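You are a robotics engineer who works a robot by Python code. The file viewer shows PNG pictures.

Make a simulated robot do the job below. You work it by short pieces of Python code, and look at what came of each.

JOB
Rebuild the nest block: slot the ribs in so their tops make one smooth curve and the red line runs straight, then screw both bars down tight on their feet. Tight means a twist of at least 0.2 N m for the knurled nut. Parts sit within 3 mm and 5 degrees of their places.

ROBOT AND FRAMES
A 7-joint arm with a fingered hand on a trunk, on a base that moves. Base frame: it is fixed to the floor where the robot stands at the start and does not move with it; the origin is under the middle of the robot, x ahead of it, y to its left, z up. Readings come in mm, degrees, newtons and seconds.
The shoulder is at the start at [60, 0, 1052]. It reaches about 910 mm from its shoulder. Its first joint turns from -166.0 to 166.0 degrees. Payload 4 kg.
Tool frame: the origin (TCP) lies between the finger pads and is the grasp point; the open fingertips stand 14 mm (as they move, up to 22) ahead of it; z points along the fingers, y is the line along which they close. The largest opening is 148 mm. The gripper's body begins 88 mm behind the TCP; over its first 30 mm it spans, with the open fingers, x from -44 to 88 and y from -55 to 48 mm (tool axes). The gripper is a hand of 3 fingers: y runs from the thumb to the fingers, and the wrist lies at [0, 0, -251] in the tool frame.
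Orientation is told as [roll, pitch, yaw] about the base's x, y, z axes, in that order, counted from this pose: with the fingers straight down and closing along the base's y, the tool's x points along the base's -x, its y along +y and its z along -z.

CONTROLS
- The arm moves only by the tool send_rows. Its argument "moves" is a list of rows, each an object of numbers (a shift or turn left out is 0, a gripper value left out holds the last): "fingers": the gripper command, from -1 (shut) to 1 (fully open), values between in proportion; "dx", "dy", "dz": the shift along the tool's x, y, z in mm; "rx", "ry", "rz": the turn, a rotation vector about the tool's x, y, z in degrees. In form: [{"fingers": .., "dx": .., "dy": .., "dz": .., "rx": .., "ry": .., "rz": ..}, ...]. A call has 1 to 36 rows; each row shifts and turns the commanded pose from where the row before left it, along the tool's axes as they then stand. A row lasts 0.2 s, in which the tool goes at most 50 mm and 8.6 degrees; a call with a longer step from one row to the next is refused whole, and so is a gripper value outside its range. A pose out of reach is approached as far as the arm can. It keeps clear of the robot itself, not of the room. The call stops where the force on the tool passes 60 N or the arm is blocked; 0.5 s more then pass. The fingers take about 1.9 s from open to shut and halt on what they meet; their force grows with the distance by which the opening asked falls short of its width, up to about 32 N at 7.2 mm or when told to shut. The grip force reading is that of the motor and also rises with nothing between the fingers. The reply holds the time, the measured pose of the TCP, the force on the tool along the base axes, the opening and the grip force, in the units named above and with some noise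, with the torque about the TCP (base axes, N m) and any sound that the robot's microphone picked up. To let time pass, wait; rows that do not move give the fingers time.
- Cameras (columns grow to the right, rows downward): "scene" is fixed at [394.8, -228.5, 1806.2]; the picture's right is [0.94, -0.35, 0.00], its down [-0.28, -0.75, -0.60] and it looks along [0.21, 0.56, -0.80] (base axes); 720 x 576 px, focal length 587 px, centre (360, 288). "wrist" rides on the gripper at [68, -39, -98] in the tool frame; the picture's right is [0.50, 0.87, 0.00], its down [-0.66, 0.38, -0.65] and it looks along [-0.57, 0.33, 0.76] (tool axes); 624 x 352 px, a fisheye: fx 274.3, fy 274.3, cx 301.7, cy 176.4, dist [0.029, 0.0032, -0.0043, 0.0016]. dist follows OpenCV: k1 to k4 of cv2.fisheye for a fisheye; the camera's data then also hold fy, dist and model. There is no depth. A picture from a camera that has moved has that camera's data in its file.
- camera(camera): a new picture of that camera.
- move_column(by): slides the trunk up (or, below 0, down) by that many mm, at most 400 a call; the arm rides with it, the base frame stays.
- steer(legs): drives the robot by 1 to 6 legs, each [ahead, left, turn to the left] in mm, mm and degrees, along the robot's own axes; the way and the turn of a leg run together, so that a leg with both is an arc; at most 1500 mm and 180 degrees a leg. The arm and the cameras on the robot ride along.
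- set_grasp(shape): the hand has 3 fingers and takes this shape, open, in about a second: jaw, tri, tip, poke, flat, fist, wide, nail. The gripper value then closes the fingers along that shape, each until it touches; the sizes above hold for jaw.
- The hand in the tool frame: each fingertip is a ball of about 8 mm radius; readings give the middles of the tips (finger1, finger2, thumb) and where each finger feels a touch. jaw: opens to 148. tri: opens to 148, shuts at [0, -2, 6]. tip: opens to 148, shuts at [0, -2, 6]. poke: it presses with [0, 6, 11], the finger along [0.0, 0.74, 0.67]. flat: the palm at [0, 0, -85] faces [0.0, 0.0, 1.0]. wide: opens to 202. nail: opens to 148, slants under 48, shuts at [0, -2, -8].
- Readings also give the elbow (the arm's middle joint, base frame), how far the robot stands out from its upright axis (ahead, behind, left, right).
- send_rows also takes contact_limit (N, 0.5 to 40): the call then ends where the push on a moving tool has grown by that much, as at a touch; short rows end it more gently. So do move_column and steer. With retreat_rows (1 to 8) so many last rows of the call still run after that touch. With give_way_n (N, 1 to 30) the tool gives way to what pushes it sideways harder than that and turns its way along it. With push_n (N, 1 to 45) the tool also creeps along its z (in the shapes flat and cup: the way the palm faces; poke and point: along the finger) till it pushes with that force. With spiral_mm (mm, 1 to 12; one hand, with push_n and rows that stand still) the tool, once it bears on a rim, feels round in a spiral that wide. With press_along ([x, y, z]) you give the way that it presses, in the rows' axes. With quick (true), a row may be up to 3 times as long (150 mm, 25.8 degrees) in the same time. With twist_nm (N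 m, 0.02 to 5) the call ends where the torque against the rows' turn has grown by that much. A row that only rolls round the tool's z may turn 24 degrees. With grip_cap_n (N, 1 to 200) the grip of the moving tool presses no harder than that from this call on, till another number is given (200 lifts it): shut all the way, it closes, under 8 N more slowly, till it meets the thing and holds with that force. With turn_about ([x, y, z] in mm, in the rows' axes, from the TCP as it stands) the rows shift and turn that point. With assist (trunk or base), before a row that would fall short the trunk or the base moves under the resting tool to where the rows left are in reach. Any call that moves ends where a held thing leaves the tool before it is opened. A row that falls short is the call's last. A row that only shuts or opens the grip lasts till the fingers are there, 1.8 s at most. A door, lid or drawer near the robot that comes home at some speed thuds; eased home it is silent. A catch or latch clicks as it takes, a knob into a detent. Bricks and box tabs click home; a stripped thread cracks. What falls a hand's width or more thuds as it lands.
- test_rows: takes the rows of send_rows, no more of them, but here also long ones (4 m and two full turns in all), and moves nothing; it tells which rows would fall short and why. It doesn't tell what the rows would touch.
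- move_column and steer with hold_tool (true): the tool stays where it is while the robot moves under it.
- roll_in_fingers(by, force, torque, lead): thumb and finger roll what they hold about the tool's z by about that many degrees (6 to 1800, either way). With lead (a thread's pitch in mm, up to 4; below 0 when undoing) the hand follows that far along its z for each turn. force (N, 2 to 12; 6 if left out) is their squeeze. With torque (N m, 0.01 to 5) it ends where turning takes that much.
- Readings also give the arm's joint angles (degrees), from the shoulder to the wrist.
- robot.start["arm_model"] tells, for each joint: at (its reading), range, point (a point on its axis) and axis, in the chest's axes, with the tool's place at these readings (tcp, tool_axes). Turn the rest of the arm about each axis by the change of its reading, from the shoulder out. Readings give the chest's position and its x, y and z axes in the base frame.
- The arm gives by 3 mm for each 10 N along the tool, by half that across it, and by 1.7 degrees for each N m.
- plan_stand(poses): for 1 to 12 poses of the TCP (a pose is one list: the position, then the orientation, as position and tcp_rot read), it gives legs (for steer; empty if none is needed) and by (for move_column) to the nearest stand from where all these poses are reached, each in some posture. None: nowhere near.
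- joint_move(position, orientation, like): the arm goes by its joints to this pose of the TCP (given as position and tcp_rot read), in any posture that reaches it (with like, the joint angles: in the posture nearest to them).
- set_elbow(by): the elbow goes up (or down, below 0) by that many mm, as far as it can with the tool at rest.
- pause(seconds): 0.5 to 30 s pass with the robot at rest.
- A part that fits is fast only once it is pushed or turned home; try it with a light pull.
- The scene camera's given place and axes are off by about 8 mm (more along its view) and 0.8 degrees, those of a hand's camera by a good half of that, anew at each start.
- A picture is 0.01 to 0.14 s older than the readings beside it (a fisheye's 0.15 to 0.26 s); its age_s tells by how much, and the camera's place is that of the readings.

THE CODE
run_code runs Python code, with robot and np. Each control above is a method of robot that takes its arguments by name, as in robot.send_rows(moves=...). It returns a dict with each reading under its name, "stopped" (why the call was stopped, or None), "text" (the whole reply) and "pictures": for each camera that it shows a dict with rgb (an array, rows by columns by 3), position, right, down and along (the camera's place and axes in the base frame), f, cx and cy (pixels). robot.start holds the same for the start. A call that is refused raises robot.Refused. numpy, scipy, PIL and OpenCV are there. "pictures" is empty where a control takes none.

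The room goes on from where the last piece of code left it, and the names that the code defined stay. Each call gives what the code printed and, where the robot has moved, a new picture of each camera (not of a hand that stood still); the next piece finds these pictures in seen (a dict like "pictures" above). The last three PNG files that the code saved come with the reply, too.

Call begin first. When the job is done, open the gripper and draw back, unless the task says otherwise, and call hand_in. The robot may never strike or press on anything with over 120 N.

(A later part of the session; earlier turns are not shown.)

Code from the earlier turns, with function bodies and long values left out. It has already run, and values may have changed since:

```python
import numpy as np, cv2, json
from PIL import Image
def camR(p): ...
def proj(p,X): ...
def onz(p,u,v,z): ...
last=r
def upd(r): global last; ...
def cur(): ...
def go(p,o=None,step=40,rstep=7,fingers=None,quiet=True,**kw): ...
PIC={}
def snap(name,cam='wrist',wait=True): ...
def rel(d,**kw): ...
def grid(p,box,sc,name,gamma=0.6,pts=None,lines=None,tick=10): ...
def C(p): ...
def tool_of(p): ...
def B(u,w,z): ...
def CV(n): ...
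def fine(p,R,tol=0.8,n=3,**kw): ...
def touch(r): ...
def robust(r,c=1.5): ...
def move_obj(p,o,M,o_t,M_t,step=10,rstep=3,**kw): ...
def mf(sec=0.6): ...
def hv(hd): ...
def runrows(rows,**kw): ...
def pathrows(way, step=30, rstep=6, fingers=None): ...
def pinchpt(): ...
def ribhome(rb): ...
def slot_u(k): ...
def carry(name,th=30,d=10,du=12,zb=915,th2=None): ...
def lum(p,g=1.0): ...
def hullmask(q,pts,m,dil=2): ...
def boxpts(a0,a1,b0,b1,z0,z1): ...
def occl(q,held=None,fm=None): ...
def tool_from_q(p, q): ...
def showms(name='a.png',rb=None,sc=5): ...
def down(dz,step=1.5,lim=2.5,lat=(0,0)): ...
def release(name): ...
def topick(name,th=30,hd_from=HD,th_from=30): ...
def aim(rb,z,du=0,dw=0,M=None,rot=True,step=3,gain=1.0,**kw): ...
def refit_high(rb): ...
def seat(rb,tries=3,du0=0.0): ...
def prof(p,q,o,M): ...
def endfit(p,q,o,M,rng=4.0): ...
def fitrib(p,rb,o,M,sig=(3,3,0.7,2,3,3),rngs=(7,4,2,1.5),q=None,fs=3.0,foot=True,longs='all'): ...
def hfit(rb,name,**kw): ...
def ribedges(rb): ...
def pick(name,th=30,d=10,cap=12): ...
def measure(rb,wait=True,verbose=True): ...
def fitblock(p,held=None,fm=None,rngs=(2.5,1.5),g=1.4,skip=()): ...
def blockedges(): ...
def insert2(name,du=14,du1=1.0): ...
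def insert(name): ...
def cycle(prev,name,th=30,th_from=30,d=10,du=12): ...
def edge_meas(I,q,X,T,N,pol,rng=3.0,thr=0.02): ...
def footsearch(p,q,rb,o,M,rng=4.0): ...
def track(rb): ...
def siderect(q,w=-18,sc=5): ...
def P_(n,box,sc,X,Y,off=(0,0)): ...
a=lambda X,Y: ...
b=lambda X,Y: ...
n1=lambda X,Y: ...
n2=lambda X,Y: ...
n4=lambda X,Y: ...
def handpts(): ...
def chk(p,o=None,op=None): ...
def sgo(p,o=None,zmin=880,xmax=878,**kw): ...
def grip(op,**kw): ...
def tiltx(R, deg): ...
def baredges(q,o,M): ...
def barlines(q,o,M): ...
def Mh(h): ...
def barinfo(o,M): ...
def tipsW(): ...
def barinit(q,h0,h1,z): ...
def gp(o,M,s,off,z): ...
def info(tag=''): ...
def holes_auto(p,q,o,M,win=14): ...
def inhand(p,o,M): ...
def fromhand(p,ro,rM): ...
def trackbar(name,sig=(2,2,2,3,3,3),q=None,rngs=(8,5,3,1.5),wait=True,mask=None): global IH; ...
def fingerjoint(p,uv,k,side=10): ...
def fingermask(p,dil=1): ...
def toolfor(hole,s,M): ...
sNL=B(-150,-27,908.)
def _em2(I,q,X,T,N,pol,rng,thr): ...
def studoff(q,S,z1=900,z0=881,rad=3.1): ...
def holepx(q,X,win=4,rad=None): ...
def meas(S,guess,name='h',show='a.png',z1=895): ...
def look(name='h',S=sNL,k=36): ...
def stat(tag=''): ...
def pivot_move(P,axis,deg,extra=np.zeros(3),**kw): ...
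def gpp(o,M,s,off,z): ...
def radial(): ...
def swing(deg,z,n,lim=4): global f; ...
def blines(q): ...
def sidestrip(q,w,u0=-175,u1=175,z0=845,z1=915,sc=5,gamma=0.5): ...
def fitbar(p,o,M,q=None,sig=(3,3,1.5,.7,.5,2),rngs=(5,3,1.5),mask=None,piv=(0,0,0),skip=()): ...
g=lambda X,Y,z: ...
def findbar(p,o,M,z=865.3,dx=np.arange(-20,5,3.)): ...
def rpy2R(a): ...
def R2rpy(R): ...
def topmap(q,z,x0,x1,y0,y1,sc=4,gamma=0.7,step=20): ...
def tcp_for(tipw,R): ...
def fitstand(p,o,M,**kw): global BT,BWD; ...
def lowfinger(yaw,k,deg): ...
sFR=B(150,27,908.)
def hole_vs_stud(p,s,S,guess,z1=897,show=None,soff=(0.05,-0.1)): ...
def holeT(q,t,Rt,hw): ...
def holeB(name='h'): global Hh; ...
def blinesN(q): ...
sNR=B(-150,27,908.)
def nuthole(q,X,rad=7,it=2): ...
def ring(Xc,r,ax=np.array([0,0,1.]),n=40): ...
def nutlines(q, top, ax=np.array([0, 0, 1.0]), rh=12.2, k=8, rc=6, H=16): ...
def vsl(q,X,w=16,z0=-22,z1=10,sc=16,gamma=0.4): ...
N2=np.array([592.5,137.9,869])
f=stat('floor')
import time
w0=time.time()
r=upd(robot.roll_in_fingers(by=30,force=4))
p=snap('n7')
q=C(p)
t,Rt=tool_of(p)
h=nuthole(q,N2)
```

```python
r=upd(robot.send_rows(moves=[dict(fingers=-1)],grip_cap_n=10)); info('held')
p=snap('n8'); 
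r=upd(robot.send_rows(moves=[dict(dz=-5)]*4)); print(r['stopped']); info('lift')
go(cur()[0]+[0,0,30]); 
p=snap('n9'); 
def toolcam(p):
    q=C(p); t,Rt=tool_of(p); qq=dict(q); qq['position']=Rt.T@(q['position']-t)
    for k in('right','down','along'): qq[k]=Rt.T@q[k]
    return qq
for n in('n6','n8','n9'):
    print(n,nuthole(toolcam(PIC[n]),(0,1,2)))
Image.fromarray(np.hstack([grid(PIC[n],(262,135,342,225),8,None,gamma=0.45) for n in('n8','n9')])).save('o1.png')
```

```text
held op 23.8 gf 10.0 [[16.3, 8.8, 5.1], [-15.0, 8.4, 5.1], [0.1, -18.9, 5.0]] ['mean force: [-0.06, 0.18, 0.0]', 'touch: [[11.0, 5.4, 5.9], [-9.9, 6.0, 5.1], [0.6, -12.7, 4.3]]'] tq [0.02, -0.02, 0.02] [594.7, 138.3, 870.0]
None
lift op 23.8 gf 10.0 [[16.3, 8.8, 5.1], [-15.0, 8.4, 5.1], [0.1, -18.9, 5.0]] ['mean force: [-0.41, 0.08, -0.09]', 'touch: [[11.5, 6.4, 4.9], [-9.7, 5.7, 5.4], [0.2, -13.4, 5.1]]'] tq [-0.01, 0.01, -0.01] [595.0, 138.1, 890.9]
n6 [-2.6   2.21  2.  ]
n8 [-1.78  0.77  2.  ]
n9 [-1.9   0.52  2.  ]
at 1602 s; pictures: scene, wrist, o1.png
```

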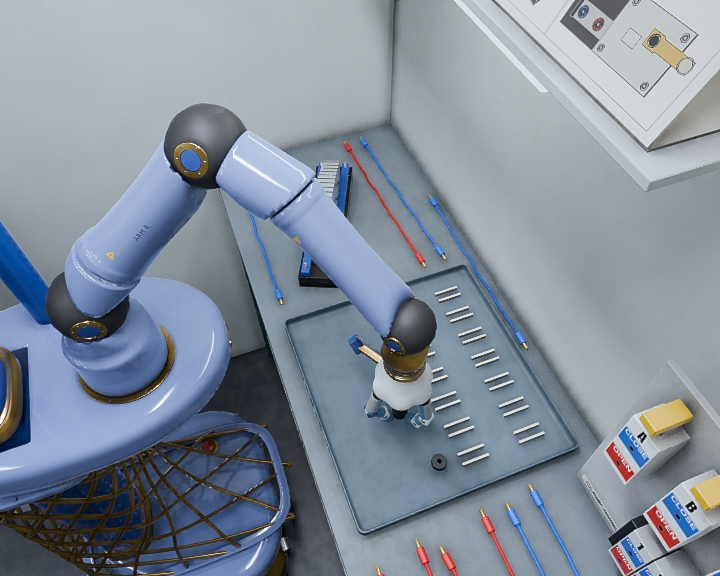

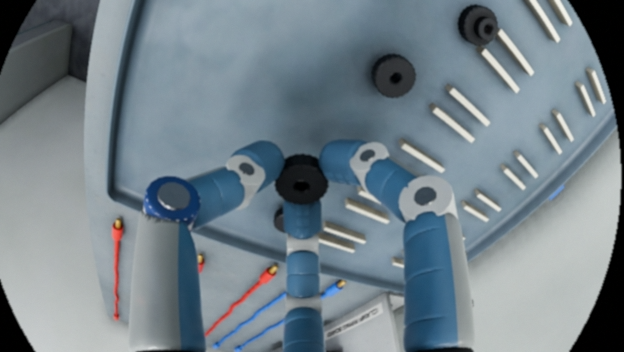

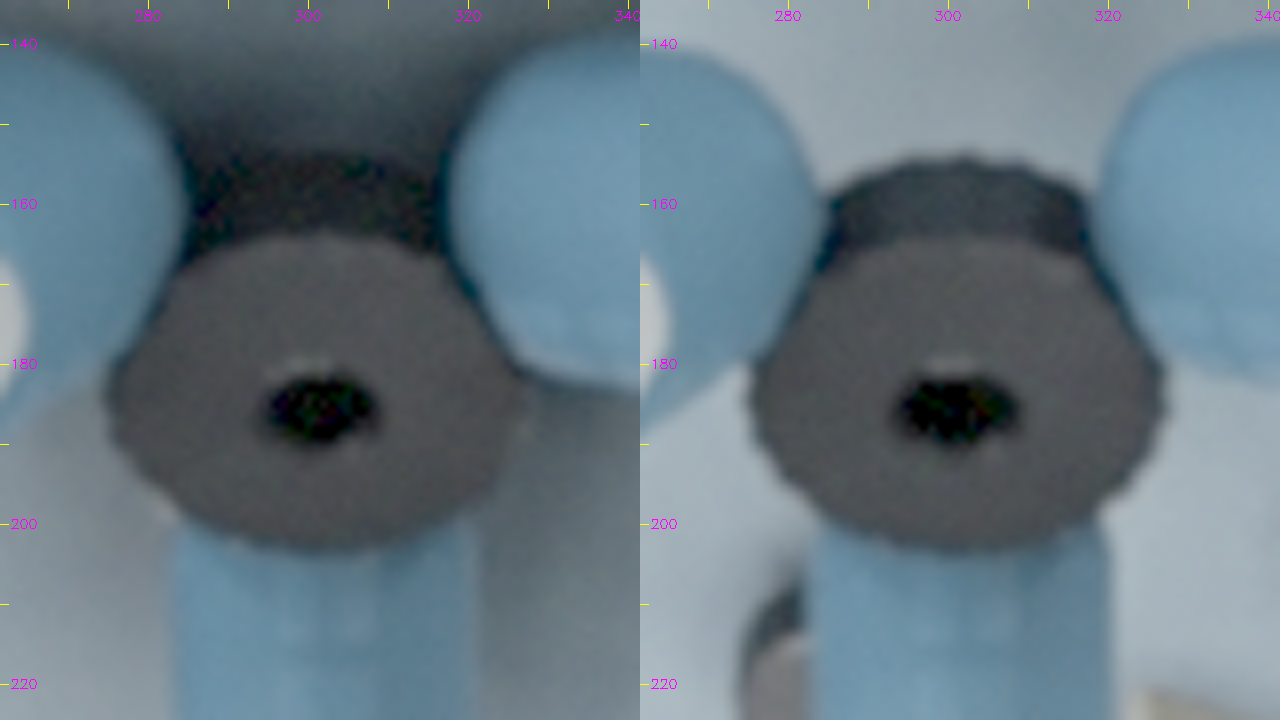

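```python
YAW={'NL':-58.2,'NR':65.54+93.7-150,'FL':245.54+93.7-30-360,'FR':245.54-93.7+90-360}
print(YAW)
STUD={'NL':np.array(sNL,float),'NR':np.array(sNR,float),'FL':B(150,-27,908),'FR':np.array(sFR,float)}; print(STUD)
Rs=rpy2R([0,0,YAW['NL']]); S_=STUD['NL']
sgo([560,300,1000],Rs,zmin=895)
sgo([S_[0],S_[1],1000],Rs,zmin=980); t,Rt,p=fine(np.array([S_[0],S_[1],1000]),Rs); print(t,last['joint angles'])
p=snap('m0'); q=C(p)
grid(p,(150,20,450,260),4,'o2.png',gamma=0.6,pts=proj(q,np.array([STUD['NL'],STUD['NR']])))
```

```text
{'NL': -58.2, 'NR': 9.240000000000009, 'FL': -50.75999999999999, 'FR': -118.16000000000003}
{'NL': array([541.86, 501.08, 908.  ]), 'NR': array([591.01, 478.73, 908.  ]), 'FL': array([666.05, 774.17, 908.  ]), 'FR': array([715.21, 751.82, 908.  ])}
[541.57 501.26 998.03] [-40.1, 12.5, -22.6, 119.8, 6.2, 48.8, -18.5]
at 1607 s; pictures: scene, wrist, o2.png
```

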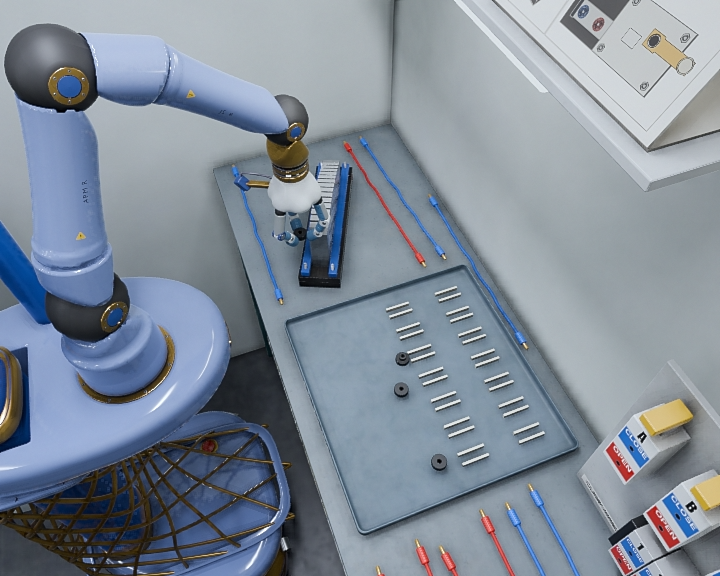

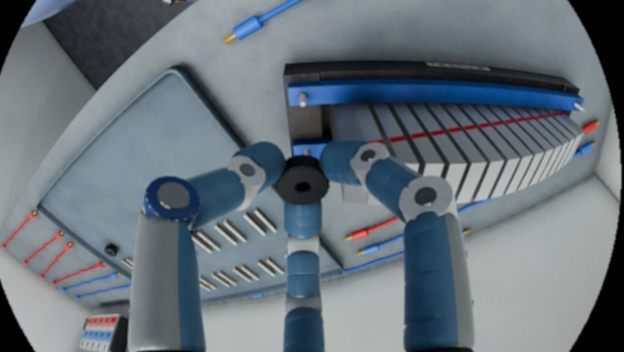

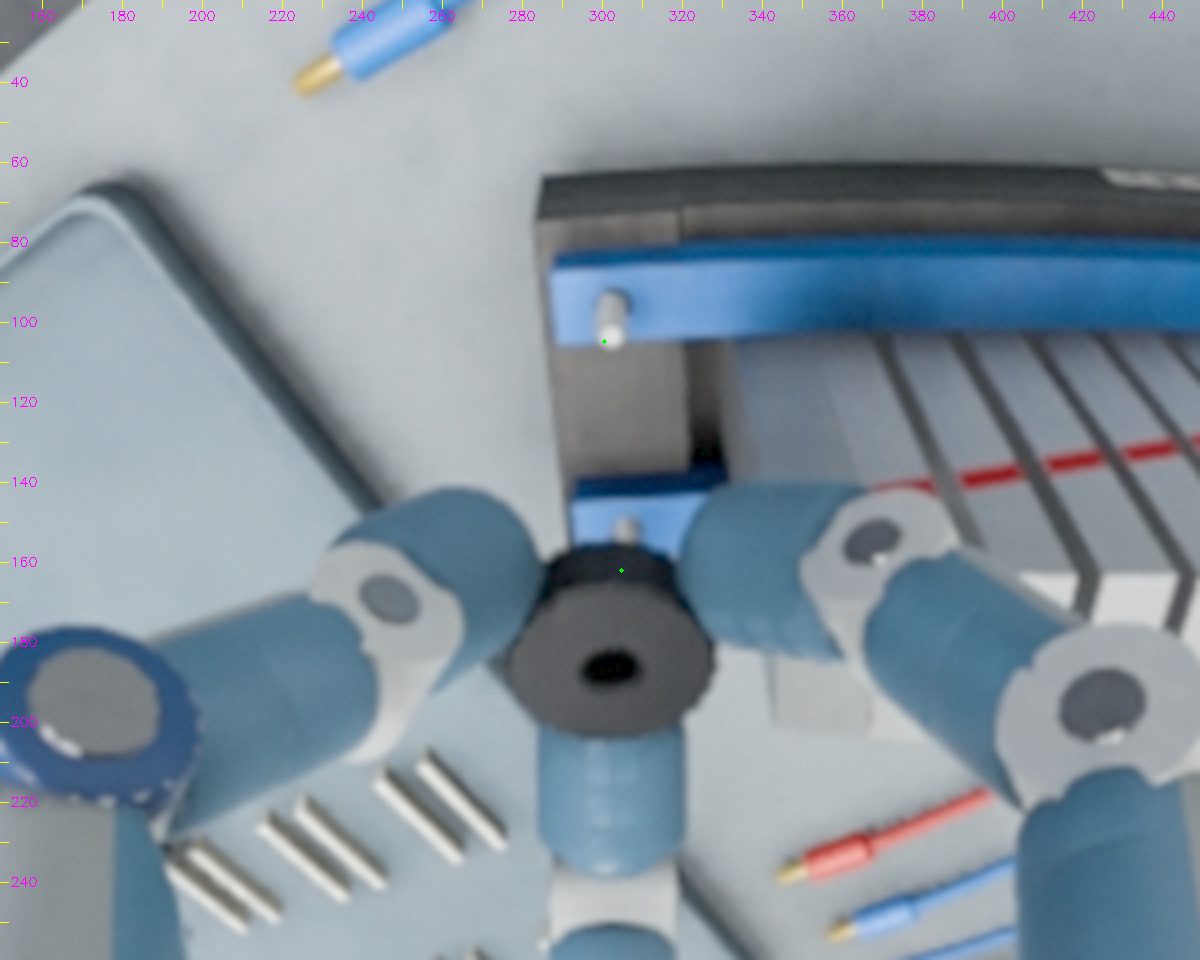

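```python
def msnap(name,n=3,cam='wrist'):
    ps=[snap(name,wait=(i==0)) for i in range(n)]
    p=dict(ps[-1]); p['rgb']=np.mean([x['rgb'].astype(float) for x in ps],0).round().astype(np.uint8)
    p['position']=np.mean([x['position'] for x in ps],0)
    M=np.mean([camR(x) for x in ps],0); U,_,Vt=np.linalg.svd(M); M=U@Vt
    p['right'],p['down'],p['along']=M; p['sd']=np.std([x['position'] for x in ps],0)
    PIC[name]=p; return p
r=go([S_[0],S_[1],968],Rs,step=8,contact_limit=3); print(r['stopped'],touch(r))
p=msnap('m1'); print(tool_of(p)[0],p['tcp'],p['sd'])
r=go([S_[0],S_[1],942],Rs,step=8,contact_limit=3); print(r['stopped'],touch(r))
p=msnap('m2'); print(tool_of(p)[0],p['tcp'],p['sd'],R2rpy(tool_of(p)[1]))
ims=[]
for n in('m0','m1','m2'):
    q=C(PIC[n]); u,v=proj(q,S_)[0]; b=(int(u)-18,int(v)-26,int(u)+18,int(v)+14); print(b)
    ims.append(grid(q,b,12,None,gamma=0.9,lines=[proj(q,ring(S_,3))],tick=5))
Image.fromarray(np.hstack(ims)).save('o1.png')
```

```text
go [541.86 501.08 968.  ] err [ 1.44  2.52 -2.4 ] 0.25
None ['touch: [[10.8, 6.4, 4.5], [-10.8, 5.8, 4.6], [0.6, -12.8, 5.2]]']
[541.75 502.16 964.98] [543.3 503.7 965.9] [0. 0. 0.]
None ['touch: [[10.9, 6.5, 5.2], [-10.9, 6.2, 4.7], [0.7, -12.9, 5.5]]']
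[540.81 499.67 943.05] [541.6 500.3 942.1] [0. 0. 0.] [ -0.03  -0.15 -58.42]
(282, 78, 318, 118)
(282, 100, 318, 140)
(286, 119, 322, 159)
at 1611 s; pictures: scene, wrist, o1.png
```

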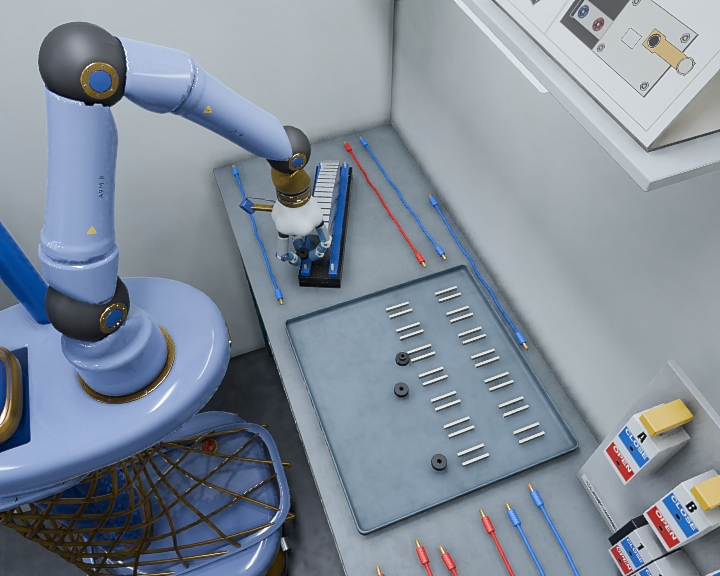

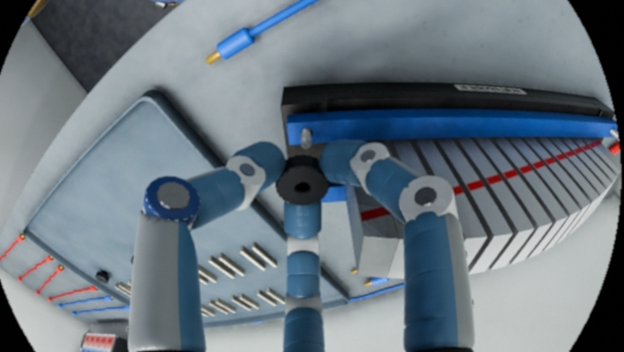

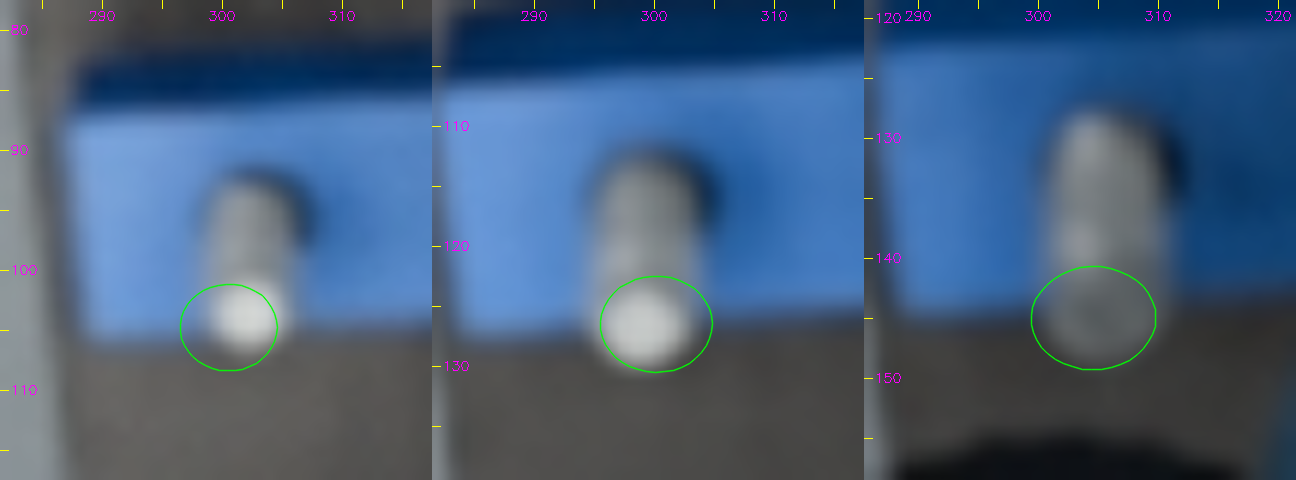

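```python
def stud_in_tool(p,Sx,zrel=None,z1=899,show=None):
    q=C(p); t,Rt=tool_of(p)
    d,sc=studoff(q,Sx,z1=z1,z0=893)
    uv=proj(q,np.r_[Sx[:2],894.5])[0]+d
    tz=0.5*(t[2]+p['tcp'][2])
    X=onz(q,uv[0],uv[1],894.5+(t[2]-tz))
    if show: 
        u,v=uv; b=(int(u)-30,int(v)-18,int(u)+30,int(v)+42)
        grid(q,b,10,show,gamma=0.6,lines=[proj(q,ring(np.r_[Sx[:2],893],3.1))+d],tick=5)
    return X-t,d,sc
for n,uv in(('m0',(302.2,104.0)),('m1',(299.0,126.8)),('m2',(305.4,145.5))):
    p=PIC[n]; q=C(p); t,Rt=tool_of(p); tz=0.5*(t[2]+p['tcp'][2])
    print(n,onz(q,*uv,908+t[2]-tz)-t,stud_in_tool(p,S_,z1=903))
p=PIC['m2']; q=C(p); t,Rt=tool_of(p); tz=0.5*(t[2]+p['tcp'][2])
e=(onz(q,305.4,145.5,908+t[2]-tz)-t)-Rt@np.array([0,-0.5,15]); print(e)
r=rel([e[0]*0.85,e[1]*0.85,-14],contact_limit=2); print(r['stopped'],r['position'])
p=snap('m3'); print(tool_of(p)[0],stud_in_tool(p,S_,z1=901,show='o1.png'),tool_of(p)[1]@np.array([0,-0.5,15]))
```

```text
m0 [  0.76   0.39 -90.68] (array([   1.53,    0.17, -104.18]), array([1.78, 0.16]), np.float64(2.6345630828194815))
m1 [  0.13  -1.98 -57.44] (array([  1.09,  -2.48, -70.94]), array([-1.08,  1.65]), np.float64(2.7695322926969745))
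m2 [  1.24   1.8  -34.57] (array([  1.78,   1.97, -48.07]), array([1.37, 0.92]), np.float64(2.981205950064605))
[  1.65   2.1  -19.57]
None [541.9, 502.3, 928.5]
[540.58 502.49 929.38] (array([  0.74,  -0.63, -34.59]), array([ 0.73, -0.92]), np.float64(1.5199904006181297)) [ -0.42  -0.28 -15.  ]
at 1613 s; pictures: scene, wrist, o1.png
```

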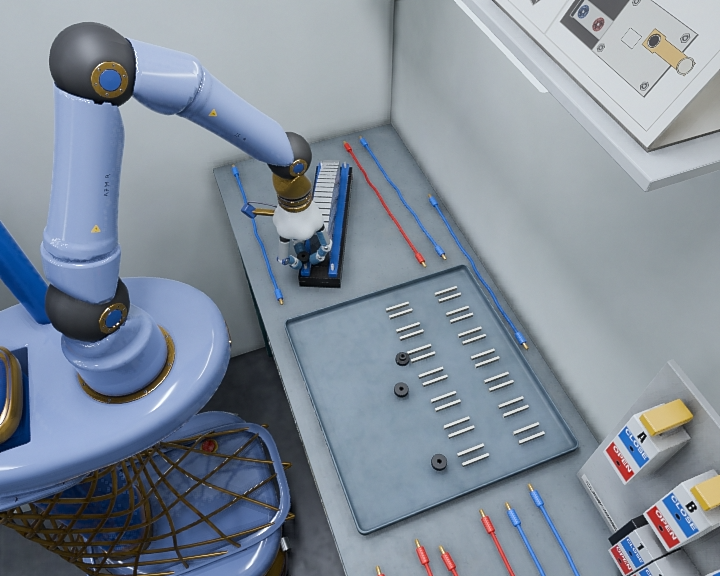

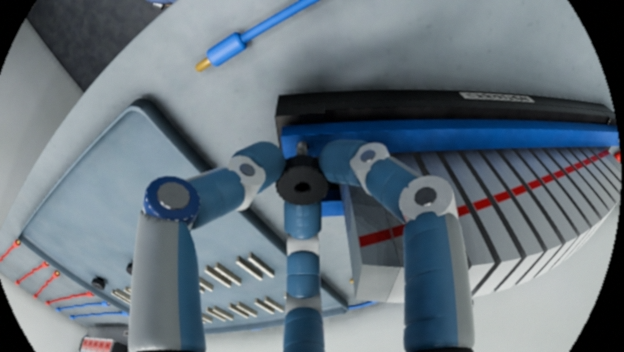

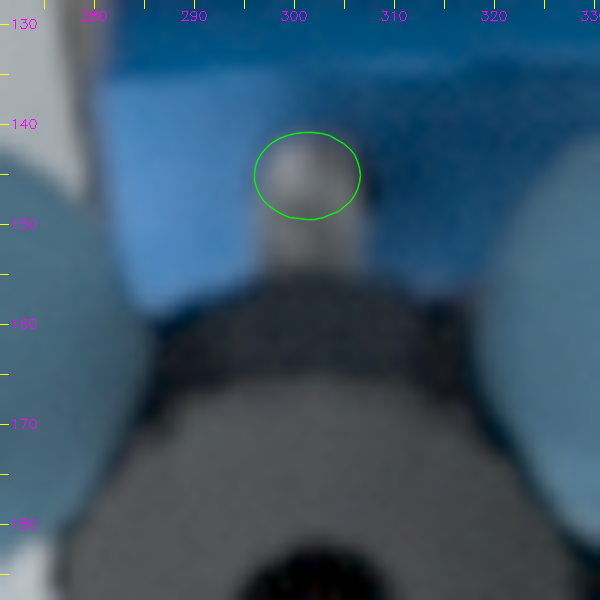

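```python
r=upd(robot.send_rows(moves=[dict(rz=-5)]*3,contact_limit=2)); print(r['stopped'],r['position'],r['tcp_rot'],touch(r))
p=snap('m4'); print(tool_of(p)[0],stud_in_tool(p,S_,z1=901),tool_of(p)[1]@np.array([0,-0.5,15]))
s=snap('s1','scene',wait=False)
grid(s,(270,215,350,295),8,'o2.png',gamma=0.8)
grid(p,(200,80,480,280),4,'o1.png',gamma=0.6)
```

```text
None [543.3, 502.4, 928.9] [-0.1, 0.0, -43.6] ['touch: [[12.0, 5.9, 5.8], [-11.1, 6.6, 4.7], [0.2, -13.2, 5.0]]']
[542.14 501.48 927.59] (array([ -0.9 ,  -0.62, -33.59]), array([-0.64, -1.28]), np.float64(1.5890352733117252)) [ -0.35  -0.38 -15.  ]
at 1615 s; pictures: scene, wrist, o2.png, o1.png
```

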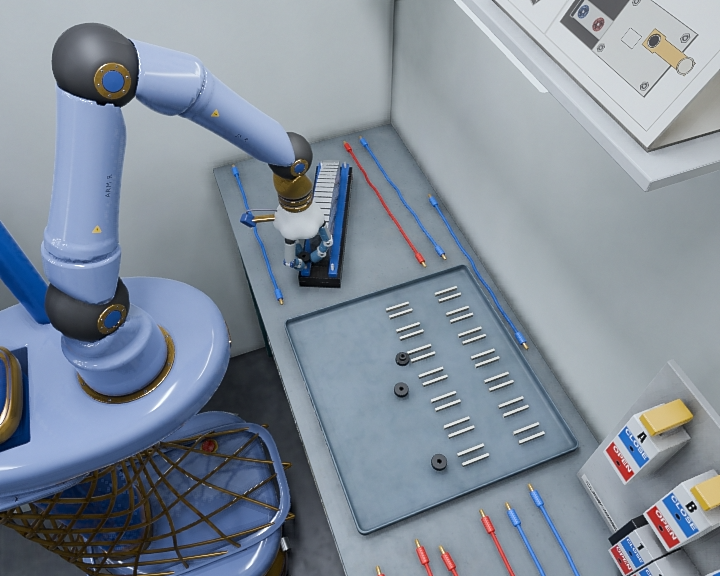

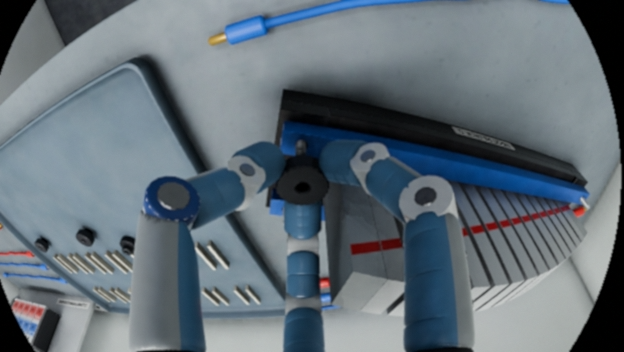

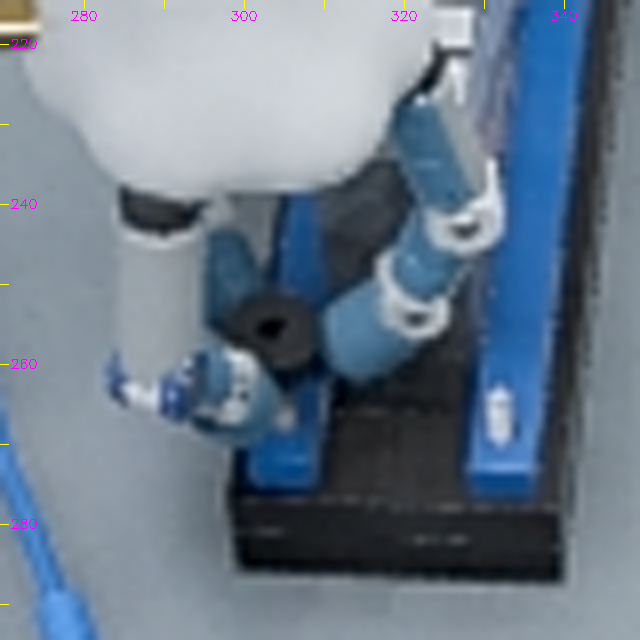

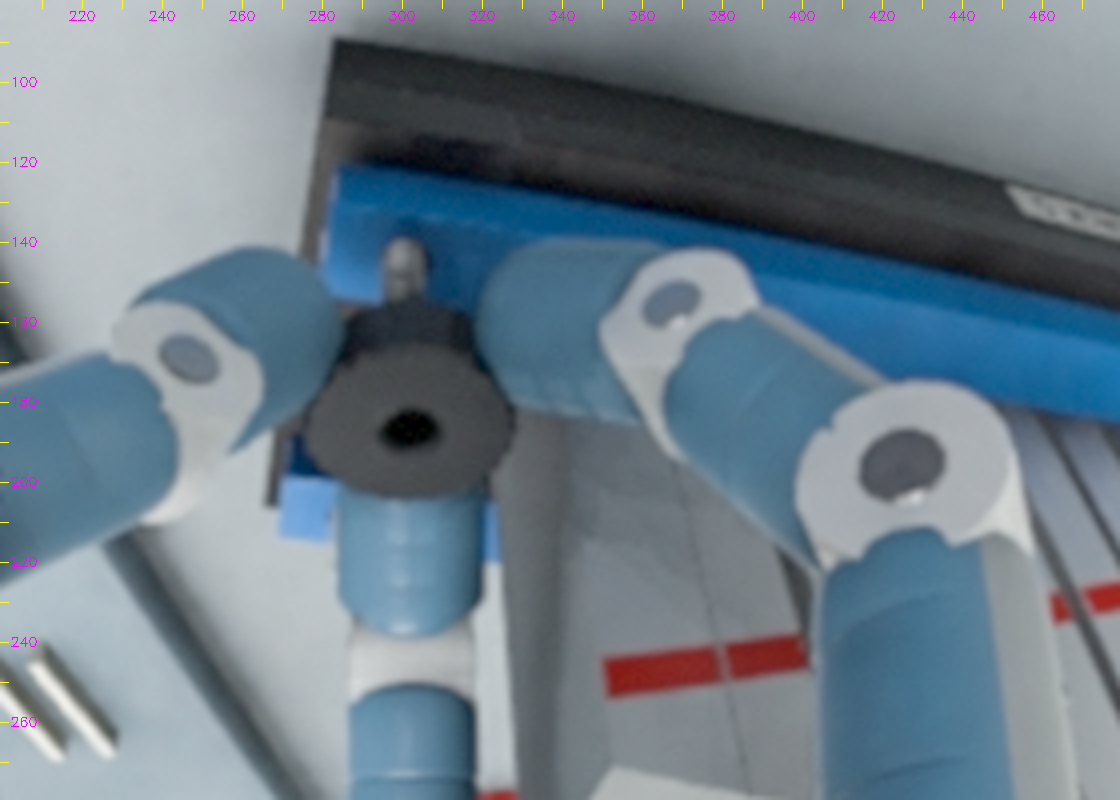

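```python
r=rel([-1.1,0,-2],contact_limit=2); print(r['stopped'],r['position'])
p=snap('m5'); print(tool_of(p)[0],stud_in_tool(p,S_,z1=900)[0])
r=upd(robot.send_rows(moves=[dict(dz=1)]*8,contact_limit=2)); print(r['text'])
f=stat('touch')
p=snap('m6'); print(tool_of(p)[0],stud_in_tool(p,S_,z1=898,show='o1.png')[0],nuthole(toolcam(p),(0,0,0)),nuthole(toolcam(PIC['m5']),(0,0,0)))
```

```text
None [541.3, 500.5, 927.8]
[541.94 501.07 926.39] [  0.66  -0.15 -32.49]
t: 1617.5
position: [543.5, 502.0, 922.6]
tcp_rot: [0.0, 0.0, -43.6]
force: [0.8, -0.5, 1.4]
torque: [0.0, 0.03, -0.01]
opening: 24.4
gripper_force: 10.3
shape: tip
fingertips: [[15.2, 8.9, 5.1], [-15.2, 9.0, 5.5], [-0.1, -17.5, 4.5]]
touch: [[11.2, 6.1, 4.6], [-11.2, 7.8, 4.9], [0.2, -13.5, 4.8]]
joint angles: [-35.0, 21.5, -17.2, 123.9, 10.4, 35.9, -36.1]
elbow: [327.0, 455.3, 1414.2]
joints allow a turn about the tool's z of: [260.0, -200.0]
trunk travel left (down, up): [-549.0, 41.0]
robot x, y, heading: [132.2, 377.6, -0.1]
stands out: [469.0, 314.0, 334.0, 317.0]
chest position: [133.3, 377.2, 1113.8]
chest axes: [[1.0, -0.0037, 0.0], [0.0037, 1.0, 0.0], [0.0, 0.0, 1.0]]
stopped in row 6: the force on the tool changed by as much as was asked; the commanded pose now lies on the row's line, as far along as the tool got
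touch F [ 0.54 -0.35  1.  ] tq [-0.02, -0.04, -0.02] [543.5, 502.0, 922.6] gf 10.0
[540.87 501.62 922.14] [ -1.28  -0.45 -27.87] [-0.82  0.64  0.  ] [-0.66  0.52  0.  ]
at 1619 s; pictures: scene, wrist, o1.png
```

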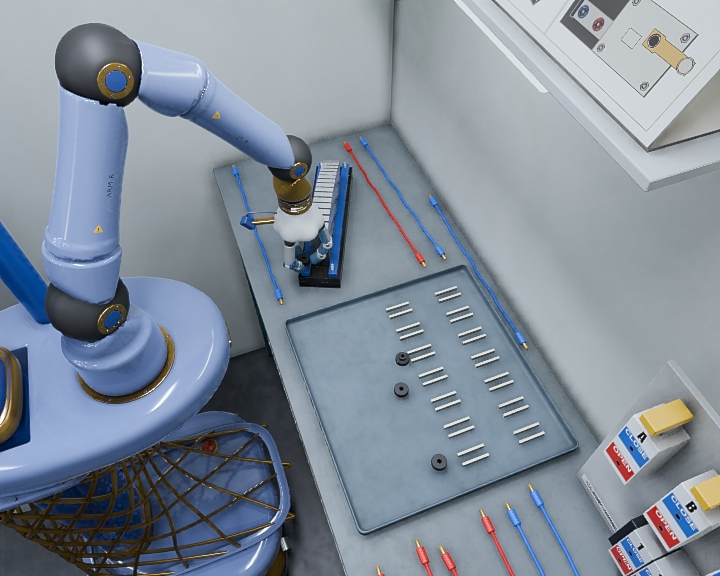

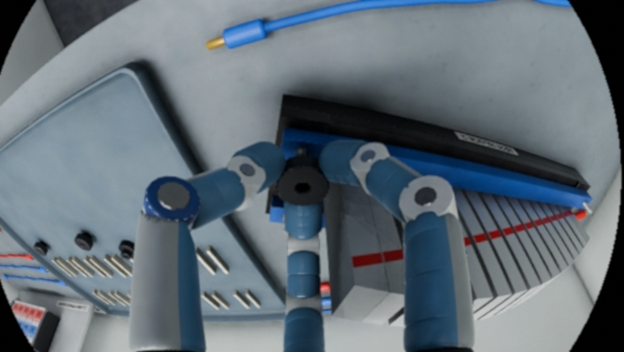

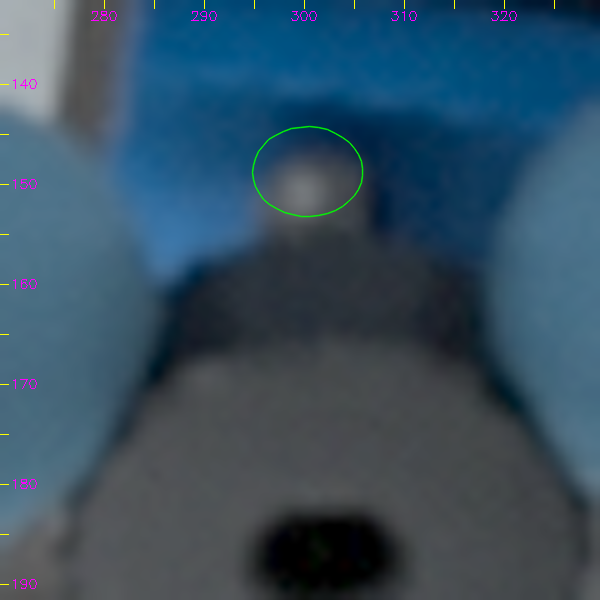

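```python
def trow(d,**k):
    v=cur()[1].T@np.array(d,float); return dict(dx=float(v[0]),dy=float(v[1]),dz=float(v[2]),**k)
r=upd(robot.send_rows(moves=[trow([-0.45,-0.05,0])]*3+[{}]*4,push_n=3)); print(r['stopped'],r['position'],r['force'],touch(r),[l for l in r['text'].split('\n') if 'sound' in l or 'hear' in l])
f=stat('slid')
p=snap('m7'); print(tool_of(p)[0],stud_in_tool(p,S_,z1=898,show='o1.png')[0],nuthole(toolcam(p),(0,0,0)))
```

```text
None [541.2, 502.4, 922.0] [2.7, -1.4, 3.6] ['mean force: [2.2, -0.68, 2.74]', 'touch: [[10.3, 6.0, 5.1], [-11.2, 6.9, 5.1], [0.3, -13.0, 4.8]]'] []
slid F [ 2.28 -0.68  3.04] tq [-0.01, -0.03, -0.02] [541.3, 502.6, 922.0] gf 10.1
[540.41 502.79 923.87] [  1.71  -0.7  -28.44] [-1.53  0.26  0.  ]
at 1622 s; pictures: scene, wrist, o1.png
```

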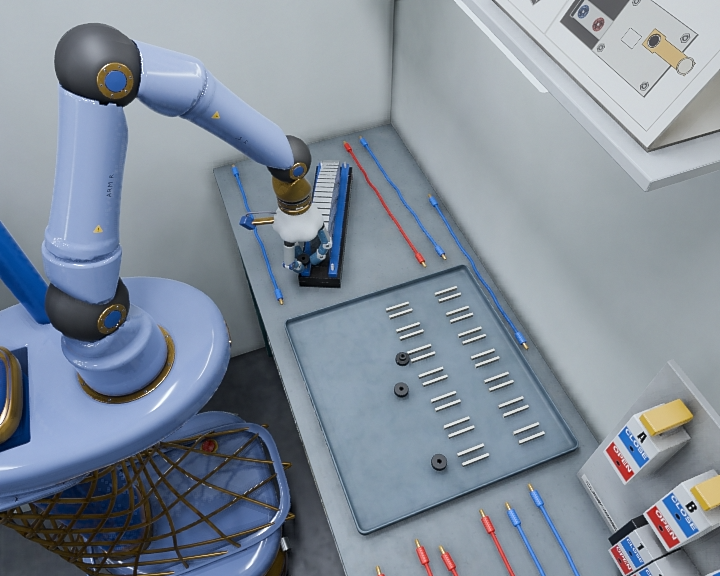

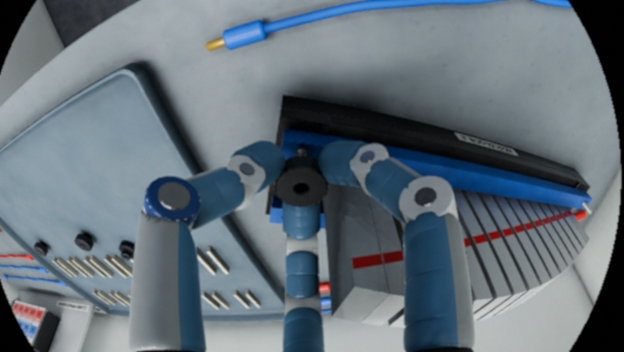

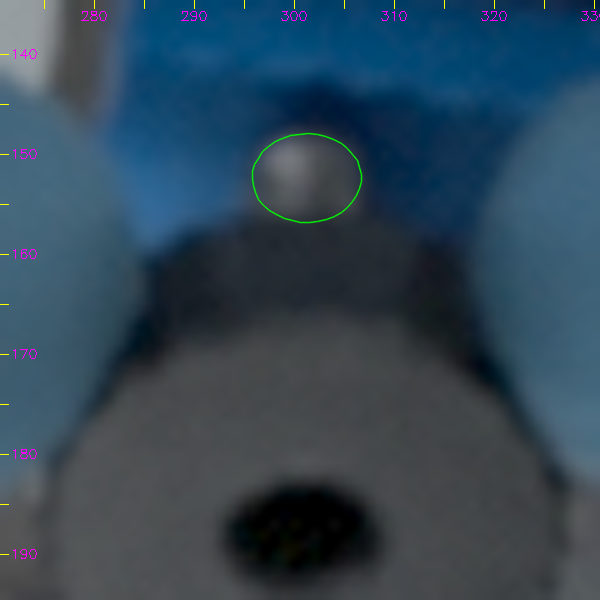

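```python
def extra(r): return [l for l in r['text'].split('\n') if not any(l.startswith(k) for k in('t:','position','tcp_rot','force','mean force','torque','opening','gripper_force','shape','fingertips','touch','joint','elbow','trunk','robot x','stands out','chest'))]
r=upd(robot.send_rows(moves=[trow([0.8,-0.25,0])]+[{}]*3,push_n=3)); print(r['position'],touch(r),extra(r))
f=stat('relieved')
r=upd(robot.send_rows(moves=[dict(rz=5)]*6+[{}]*3,push_n=3)); print(r['position'],r['tcp_rot'],r['torque'],touch(r),extra(r))
f=stat('turned')
p=snap('m8'); print(tool_of(p)[0],stud_in_tool(p,S_,z1=898,show='o1.png')[0],nuthole(toolcam(p),(0,0,0)))
```

```text
[541.6, 502.1, 921.9] ['mean force: [1.61, 0.01, 2.51]', 'touch: [[10.6, 6.1, 4.7], [-10.4, 5.6, 4.9], [-0.1, -12.8, 5.2]]'] []
relieved F [ 1.48 -0.25  2.93] tq [-0.04, -0.08, 0.03] [541.6, 502.1, 921.9] gf 9.9
[541.4, 501.9, 921.6] [0.0, -0.1, -73.2] [-0.05, -0.07, 0.01] ['mean force: [2.39, -0.53, 2.06]', 'touch: [[11.0, 6.5, 4.7], [-10.8, 6.7, 5.0], [0.1, -13.5, 5.4]]'] []
turned F [ 2.61 -0.45  1.87] tq [-0.01, -0.01, -0.02] [541.4, 501.9, 921.6] gf 10.0
[539.6  502.3  921.17] [  1.19   0.62 -26.88] [-0.87  0.53  0.  ]
at 1627 s; pictures: scene, wrist, o1.png
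```

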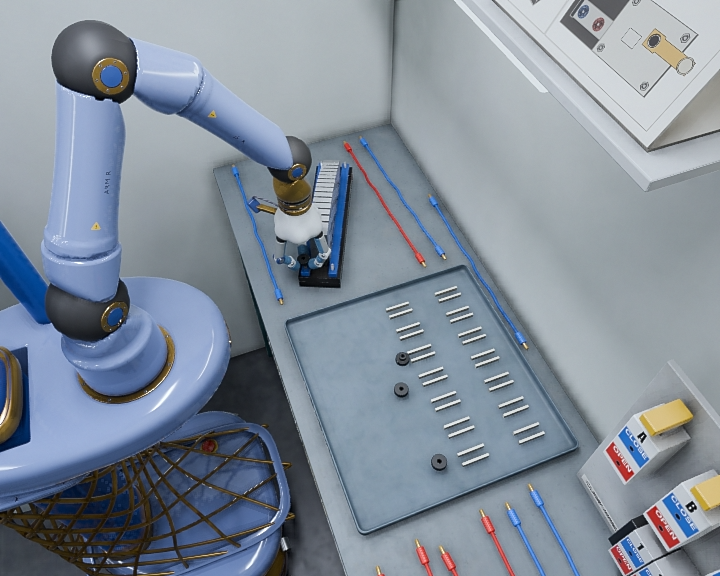

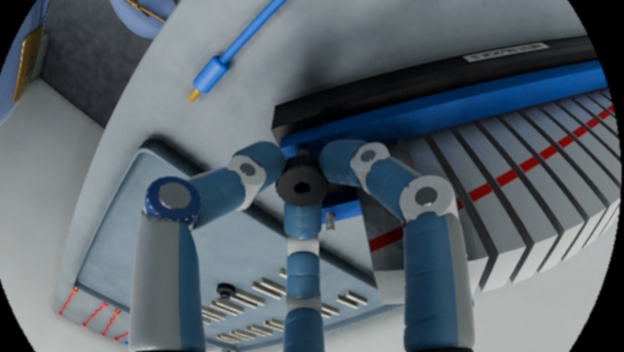

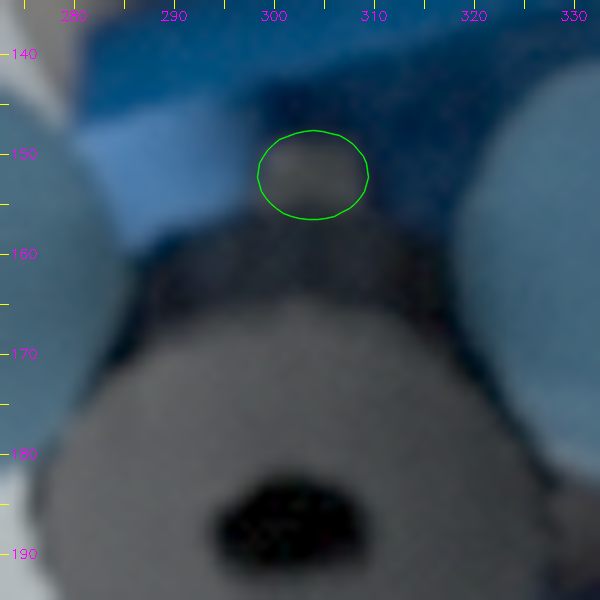

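```python
r=rel([1.0,-0.2,0.3]); f=stat('relieved')
for i in range(3):
    r=rel([0,0,0.7]); f=stat('up'); print(extra(r))
    if f[2]<-1.8: break
p=snap('m9'); print(tool_of(p)[0],stud_in_tool(p,S_,z1=898,show='o1.png')[0],nuthole(toolcam(p),(0,0,0)))
```

```text
relieved F [ 0.79 -1.81  1.59] tq [-0.01, -0.01, 0.0] [542.7, 500.3, 921.8] gf 10.4
up F [ 0.76 -1.34  0.66] tq [-0.02, -0.01, -0.03] [542.8, 500.2, 921.8] gf 9.4
[]
up F [-0.22 -0.04 -0.28] tq [0.0, 0.01, 0.02] [541.9, 500.6, 922.2] gf 10.3
[]
up F [-0.15 -0.02 -0.18] tq [0.02, 0.05, -0.01] [542.6, 500.3, 924.4] gf 10.5
[]
[541.92 500.62 923.05] [  0.03   0.76 -29.23] [-0.81  0.76  0.  ]
at 1632 s; pictures: scene, wrist, o1.png
```

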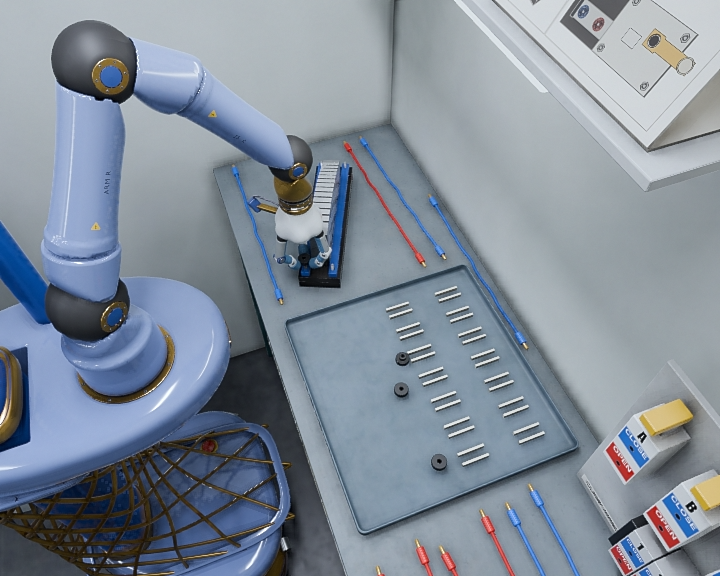

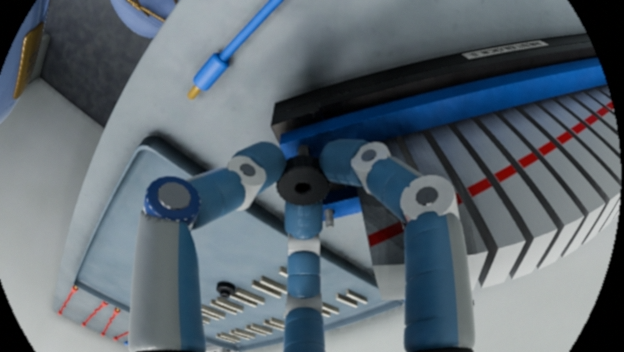

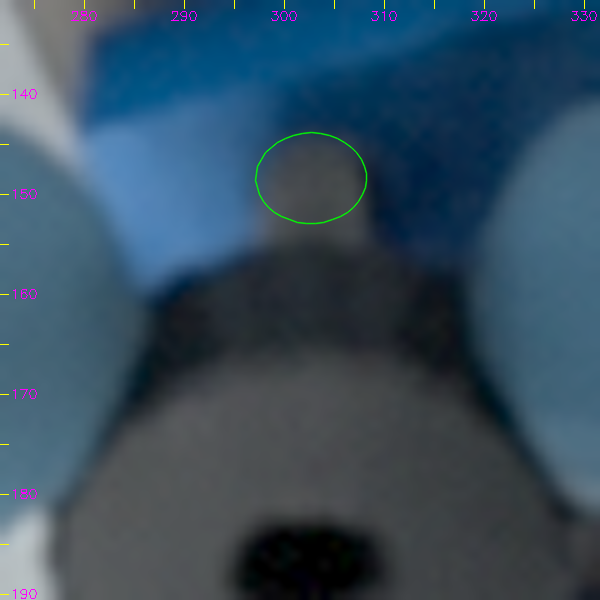

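```python
r=upd(robot.send_rows(moves=[dict(dz=-2)]+[dict(rz=-5.2)]*6,contact_limit=2)); print(r['stopped'],r['position'],r['tcp_rot'])
r=upd(robot.send_rows(moves=[dict(fingers=-1)],grip_cap_n=18)); info('18N')
p=snap('m10'); e=stud_in_tool(p,S_,z1=900)[0]; print(e,nuthole(toolcam(p),(0,0,0)))
r=upd(robot.send_rows(moves=[dict(dz=1)]*6,contact_limit=1.5)); print(r['stopped'],r['position'],r['force'])
r=upd(robot.send_rows(moves=[{}]*3,push_n=6,spiral_mm=2)); print(r['text'])
f=stat('spiral')
p=snap('m11'); print(tool_of(p)[0],stud_in_tool(p,S_,z1=898,show='o1.png')[0],nuthole(toolcam(p),(0,0,0)))
```

```text
None [541.1, 500.3, 925.6] [0.1, -0.3, -42.0]
18N op 24.7 gf 18.4 [[15.4, 8.8, 5.1], [-14.8, 9.0, 5.5], [0.1, -17.3, 4.0]] ['mean force: [-0.03, -0.04, -0.29]', 'touch: [[9.8, 8.2, 4.4], [-11.1, 5.8, 5.2], [-0.3, -11.6, 3.4]]'] tq [0.03, -0.01, -0.01] [541.0, 500.5, 925.4]
[  0.57   0.14 -30.6 ] [-1.29  1.08  0.  ]
stopped in row 5: the force on the tool changed by as much as was asked; the commanded pose now lies on the row's line, as far along as the tool got [542.5, 502.0, 922.6] [0.1, -0.4, 1.6]
t: 1643.7
position: [543.7, 500.3, 913.1]
tcp_rot: [-0.1, 0.3, -42.2]
force: [0.7, -0.2, 2.3]
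mean force: [0.52, 0.28, 2.52]
torque: [-0.02, -0.03, 0.01]
opening: 24.4
gripper_force: 17.4
shape: tip
fingertips: [[15.4, 8.8, 5.1], [-14.8, 9.0, 5.5], [-0.1, -16.5, 4.1]]
touch: [[12.0, 7.0, 4.7], [-10.0, 6.8, 5.7], [-0.3, -12.4, 3.9]]
joint angles: [-32.0, 22.9, -14.4, 123.9, 10.3, 34.5, -37.9]
elbow: [335.7, 455.1, 1410.2]
joints allow a turn about the tool's z of: [260.0, -200.0]
the tool went since the first touch: [0.9, -1.1, -8.8]
trunk travel left (down, up): [-549.0, 41.0]
robot x, y, heading: [132.2, 377.6, -0.1]
stands out: [470.0, 314.0, 334.0, 317.0]
chest position: [133.2, 377.3, 1113.7]
chest axes: [[1.0, -0.0037, 0.0001], [0.0037, 1.0, -0.0001], [-0.0001, 0.0001, 1.0]]
stopped in row 3: it sank and bears again, or is held from two sides; the commanded pose is now the measured one
spiral F [0.02 0.67 2.64] tq [-0.01, -0.03, 0.02] [543.7, 500.3, 913.0] gf 18.3
[541.17 499.99 912.04] [  0.24   3.25 -18.02] [-1.11  1.41  0.  ]
at 1645 s; pictures: scene, wrist, o1.png
```

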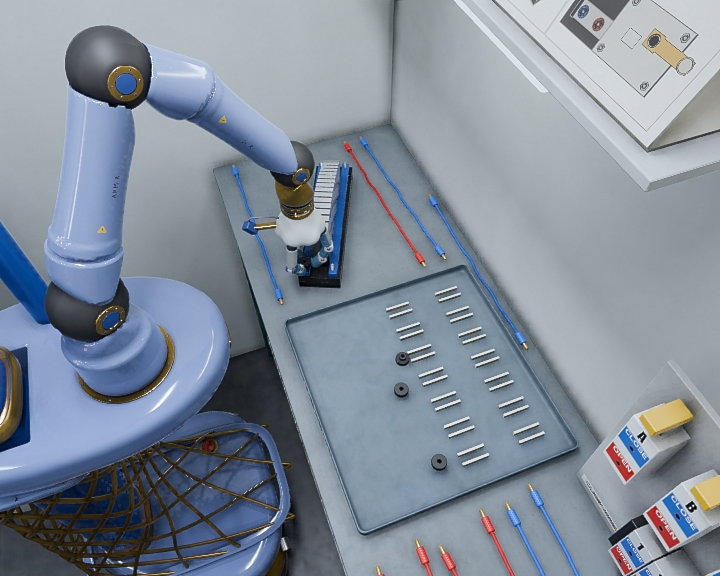

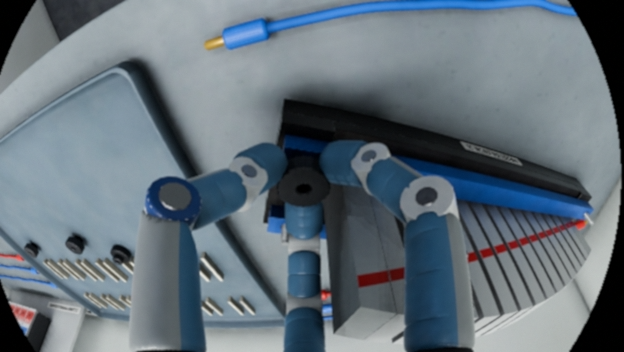

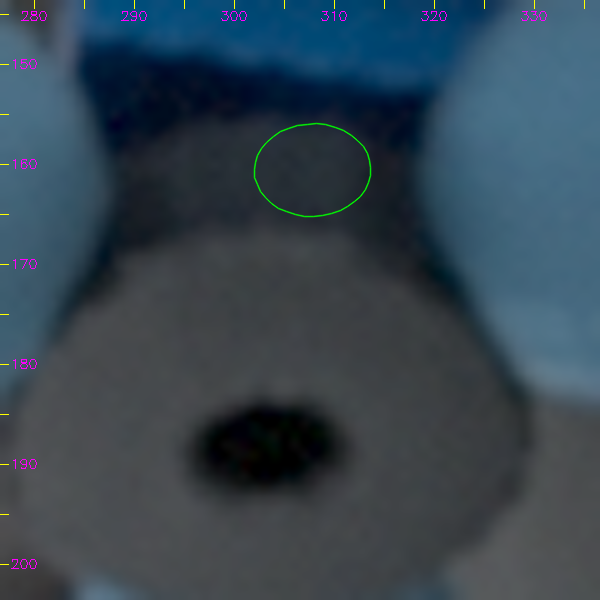

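```python
r=upd(robot.send_rows(moves=[dict(rz=5.4)]*6+[{}]*2,push_n=3)); print(r['position'],r['tcp_rot'],r['torque'],touch(r),extra(r))
f=stat('turned')
r=grip(31); info('open')
p=snap('m12'); print(nuthole(toolcam(p),(0,0,0)))
r=upd(robot.send_rows(moves=[dict(rz=-5.4)]*6,contact_limit=2)); print(r['stopped'],r['position'],r['tcp_rot'],touch(r),extra(r))
p2=snap('m13'); print(nuthole(toolcam(p2),(0,0,0)))
Image.fromarray(np.hstack([grid(PIC[n],(232,115,372,265),5,None,gamma=0.5) for n in('m12','m13')])).save('o1.png')
```

```text
[543.7, 500.5, 912.9] [-0.2, 0.2, -74.6] [-0.01, 0.01, 0.01] ['mean force: [0.26, 0.0, 3.28]', 'touch: [[10.9, 6.4, 4.9], [-10.6, 5.6, 5.2], [0.5, -12.6, 5.2]]'] []
turned F [ 0.23 -0.25  3.39] tq [-0.03, 0.01, 0.03] [543.7, 500.5, 912.9] gf 17.9
open op 29.9 gf 0.1 [[17.1, 11.1, 4.9], [-17.1, 9.7, 6.0], [-0.1, -20.8, 4.1]] ['mean force: [0.27, 0.11, -0.2]'] tq [-0.01, 0.01, -0.02] [544.2, 500.5, 911.2]
[-2.29  1.51  0.  ]
None [544.2, 500.1, 911.1] [-0.1, 0.1, -41.8] [] []
[-2.11  1.99  0.  ]
at 1652 s; pictures: scene, wrist, o1.png
```

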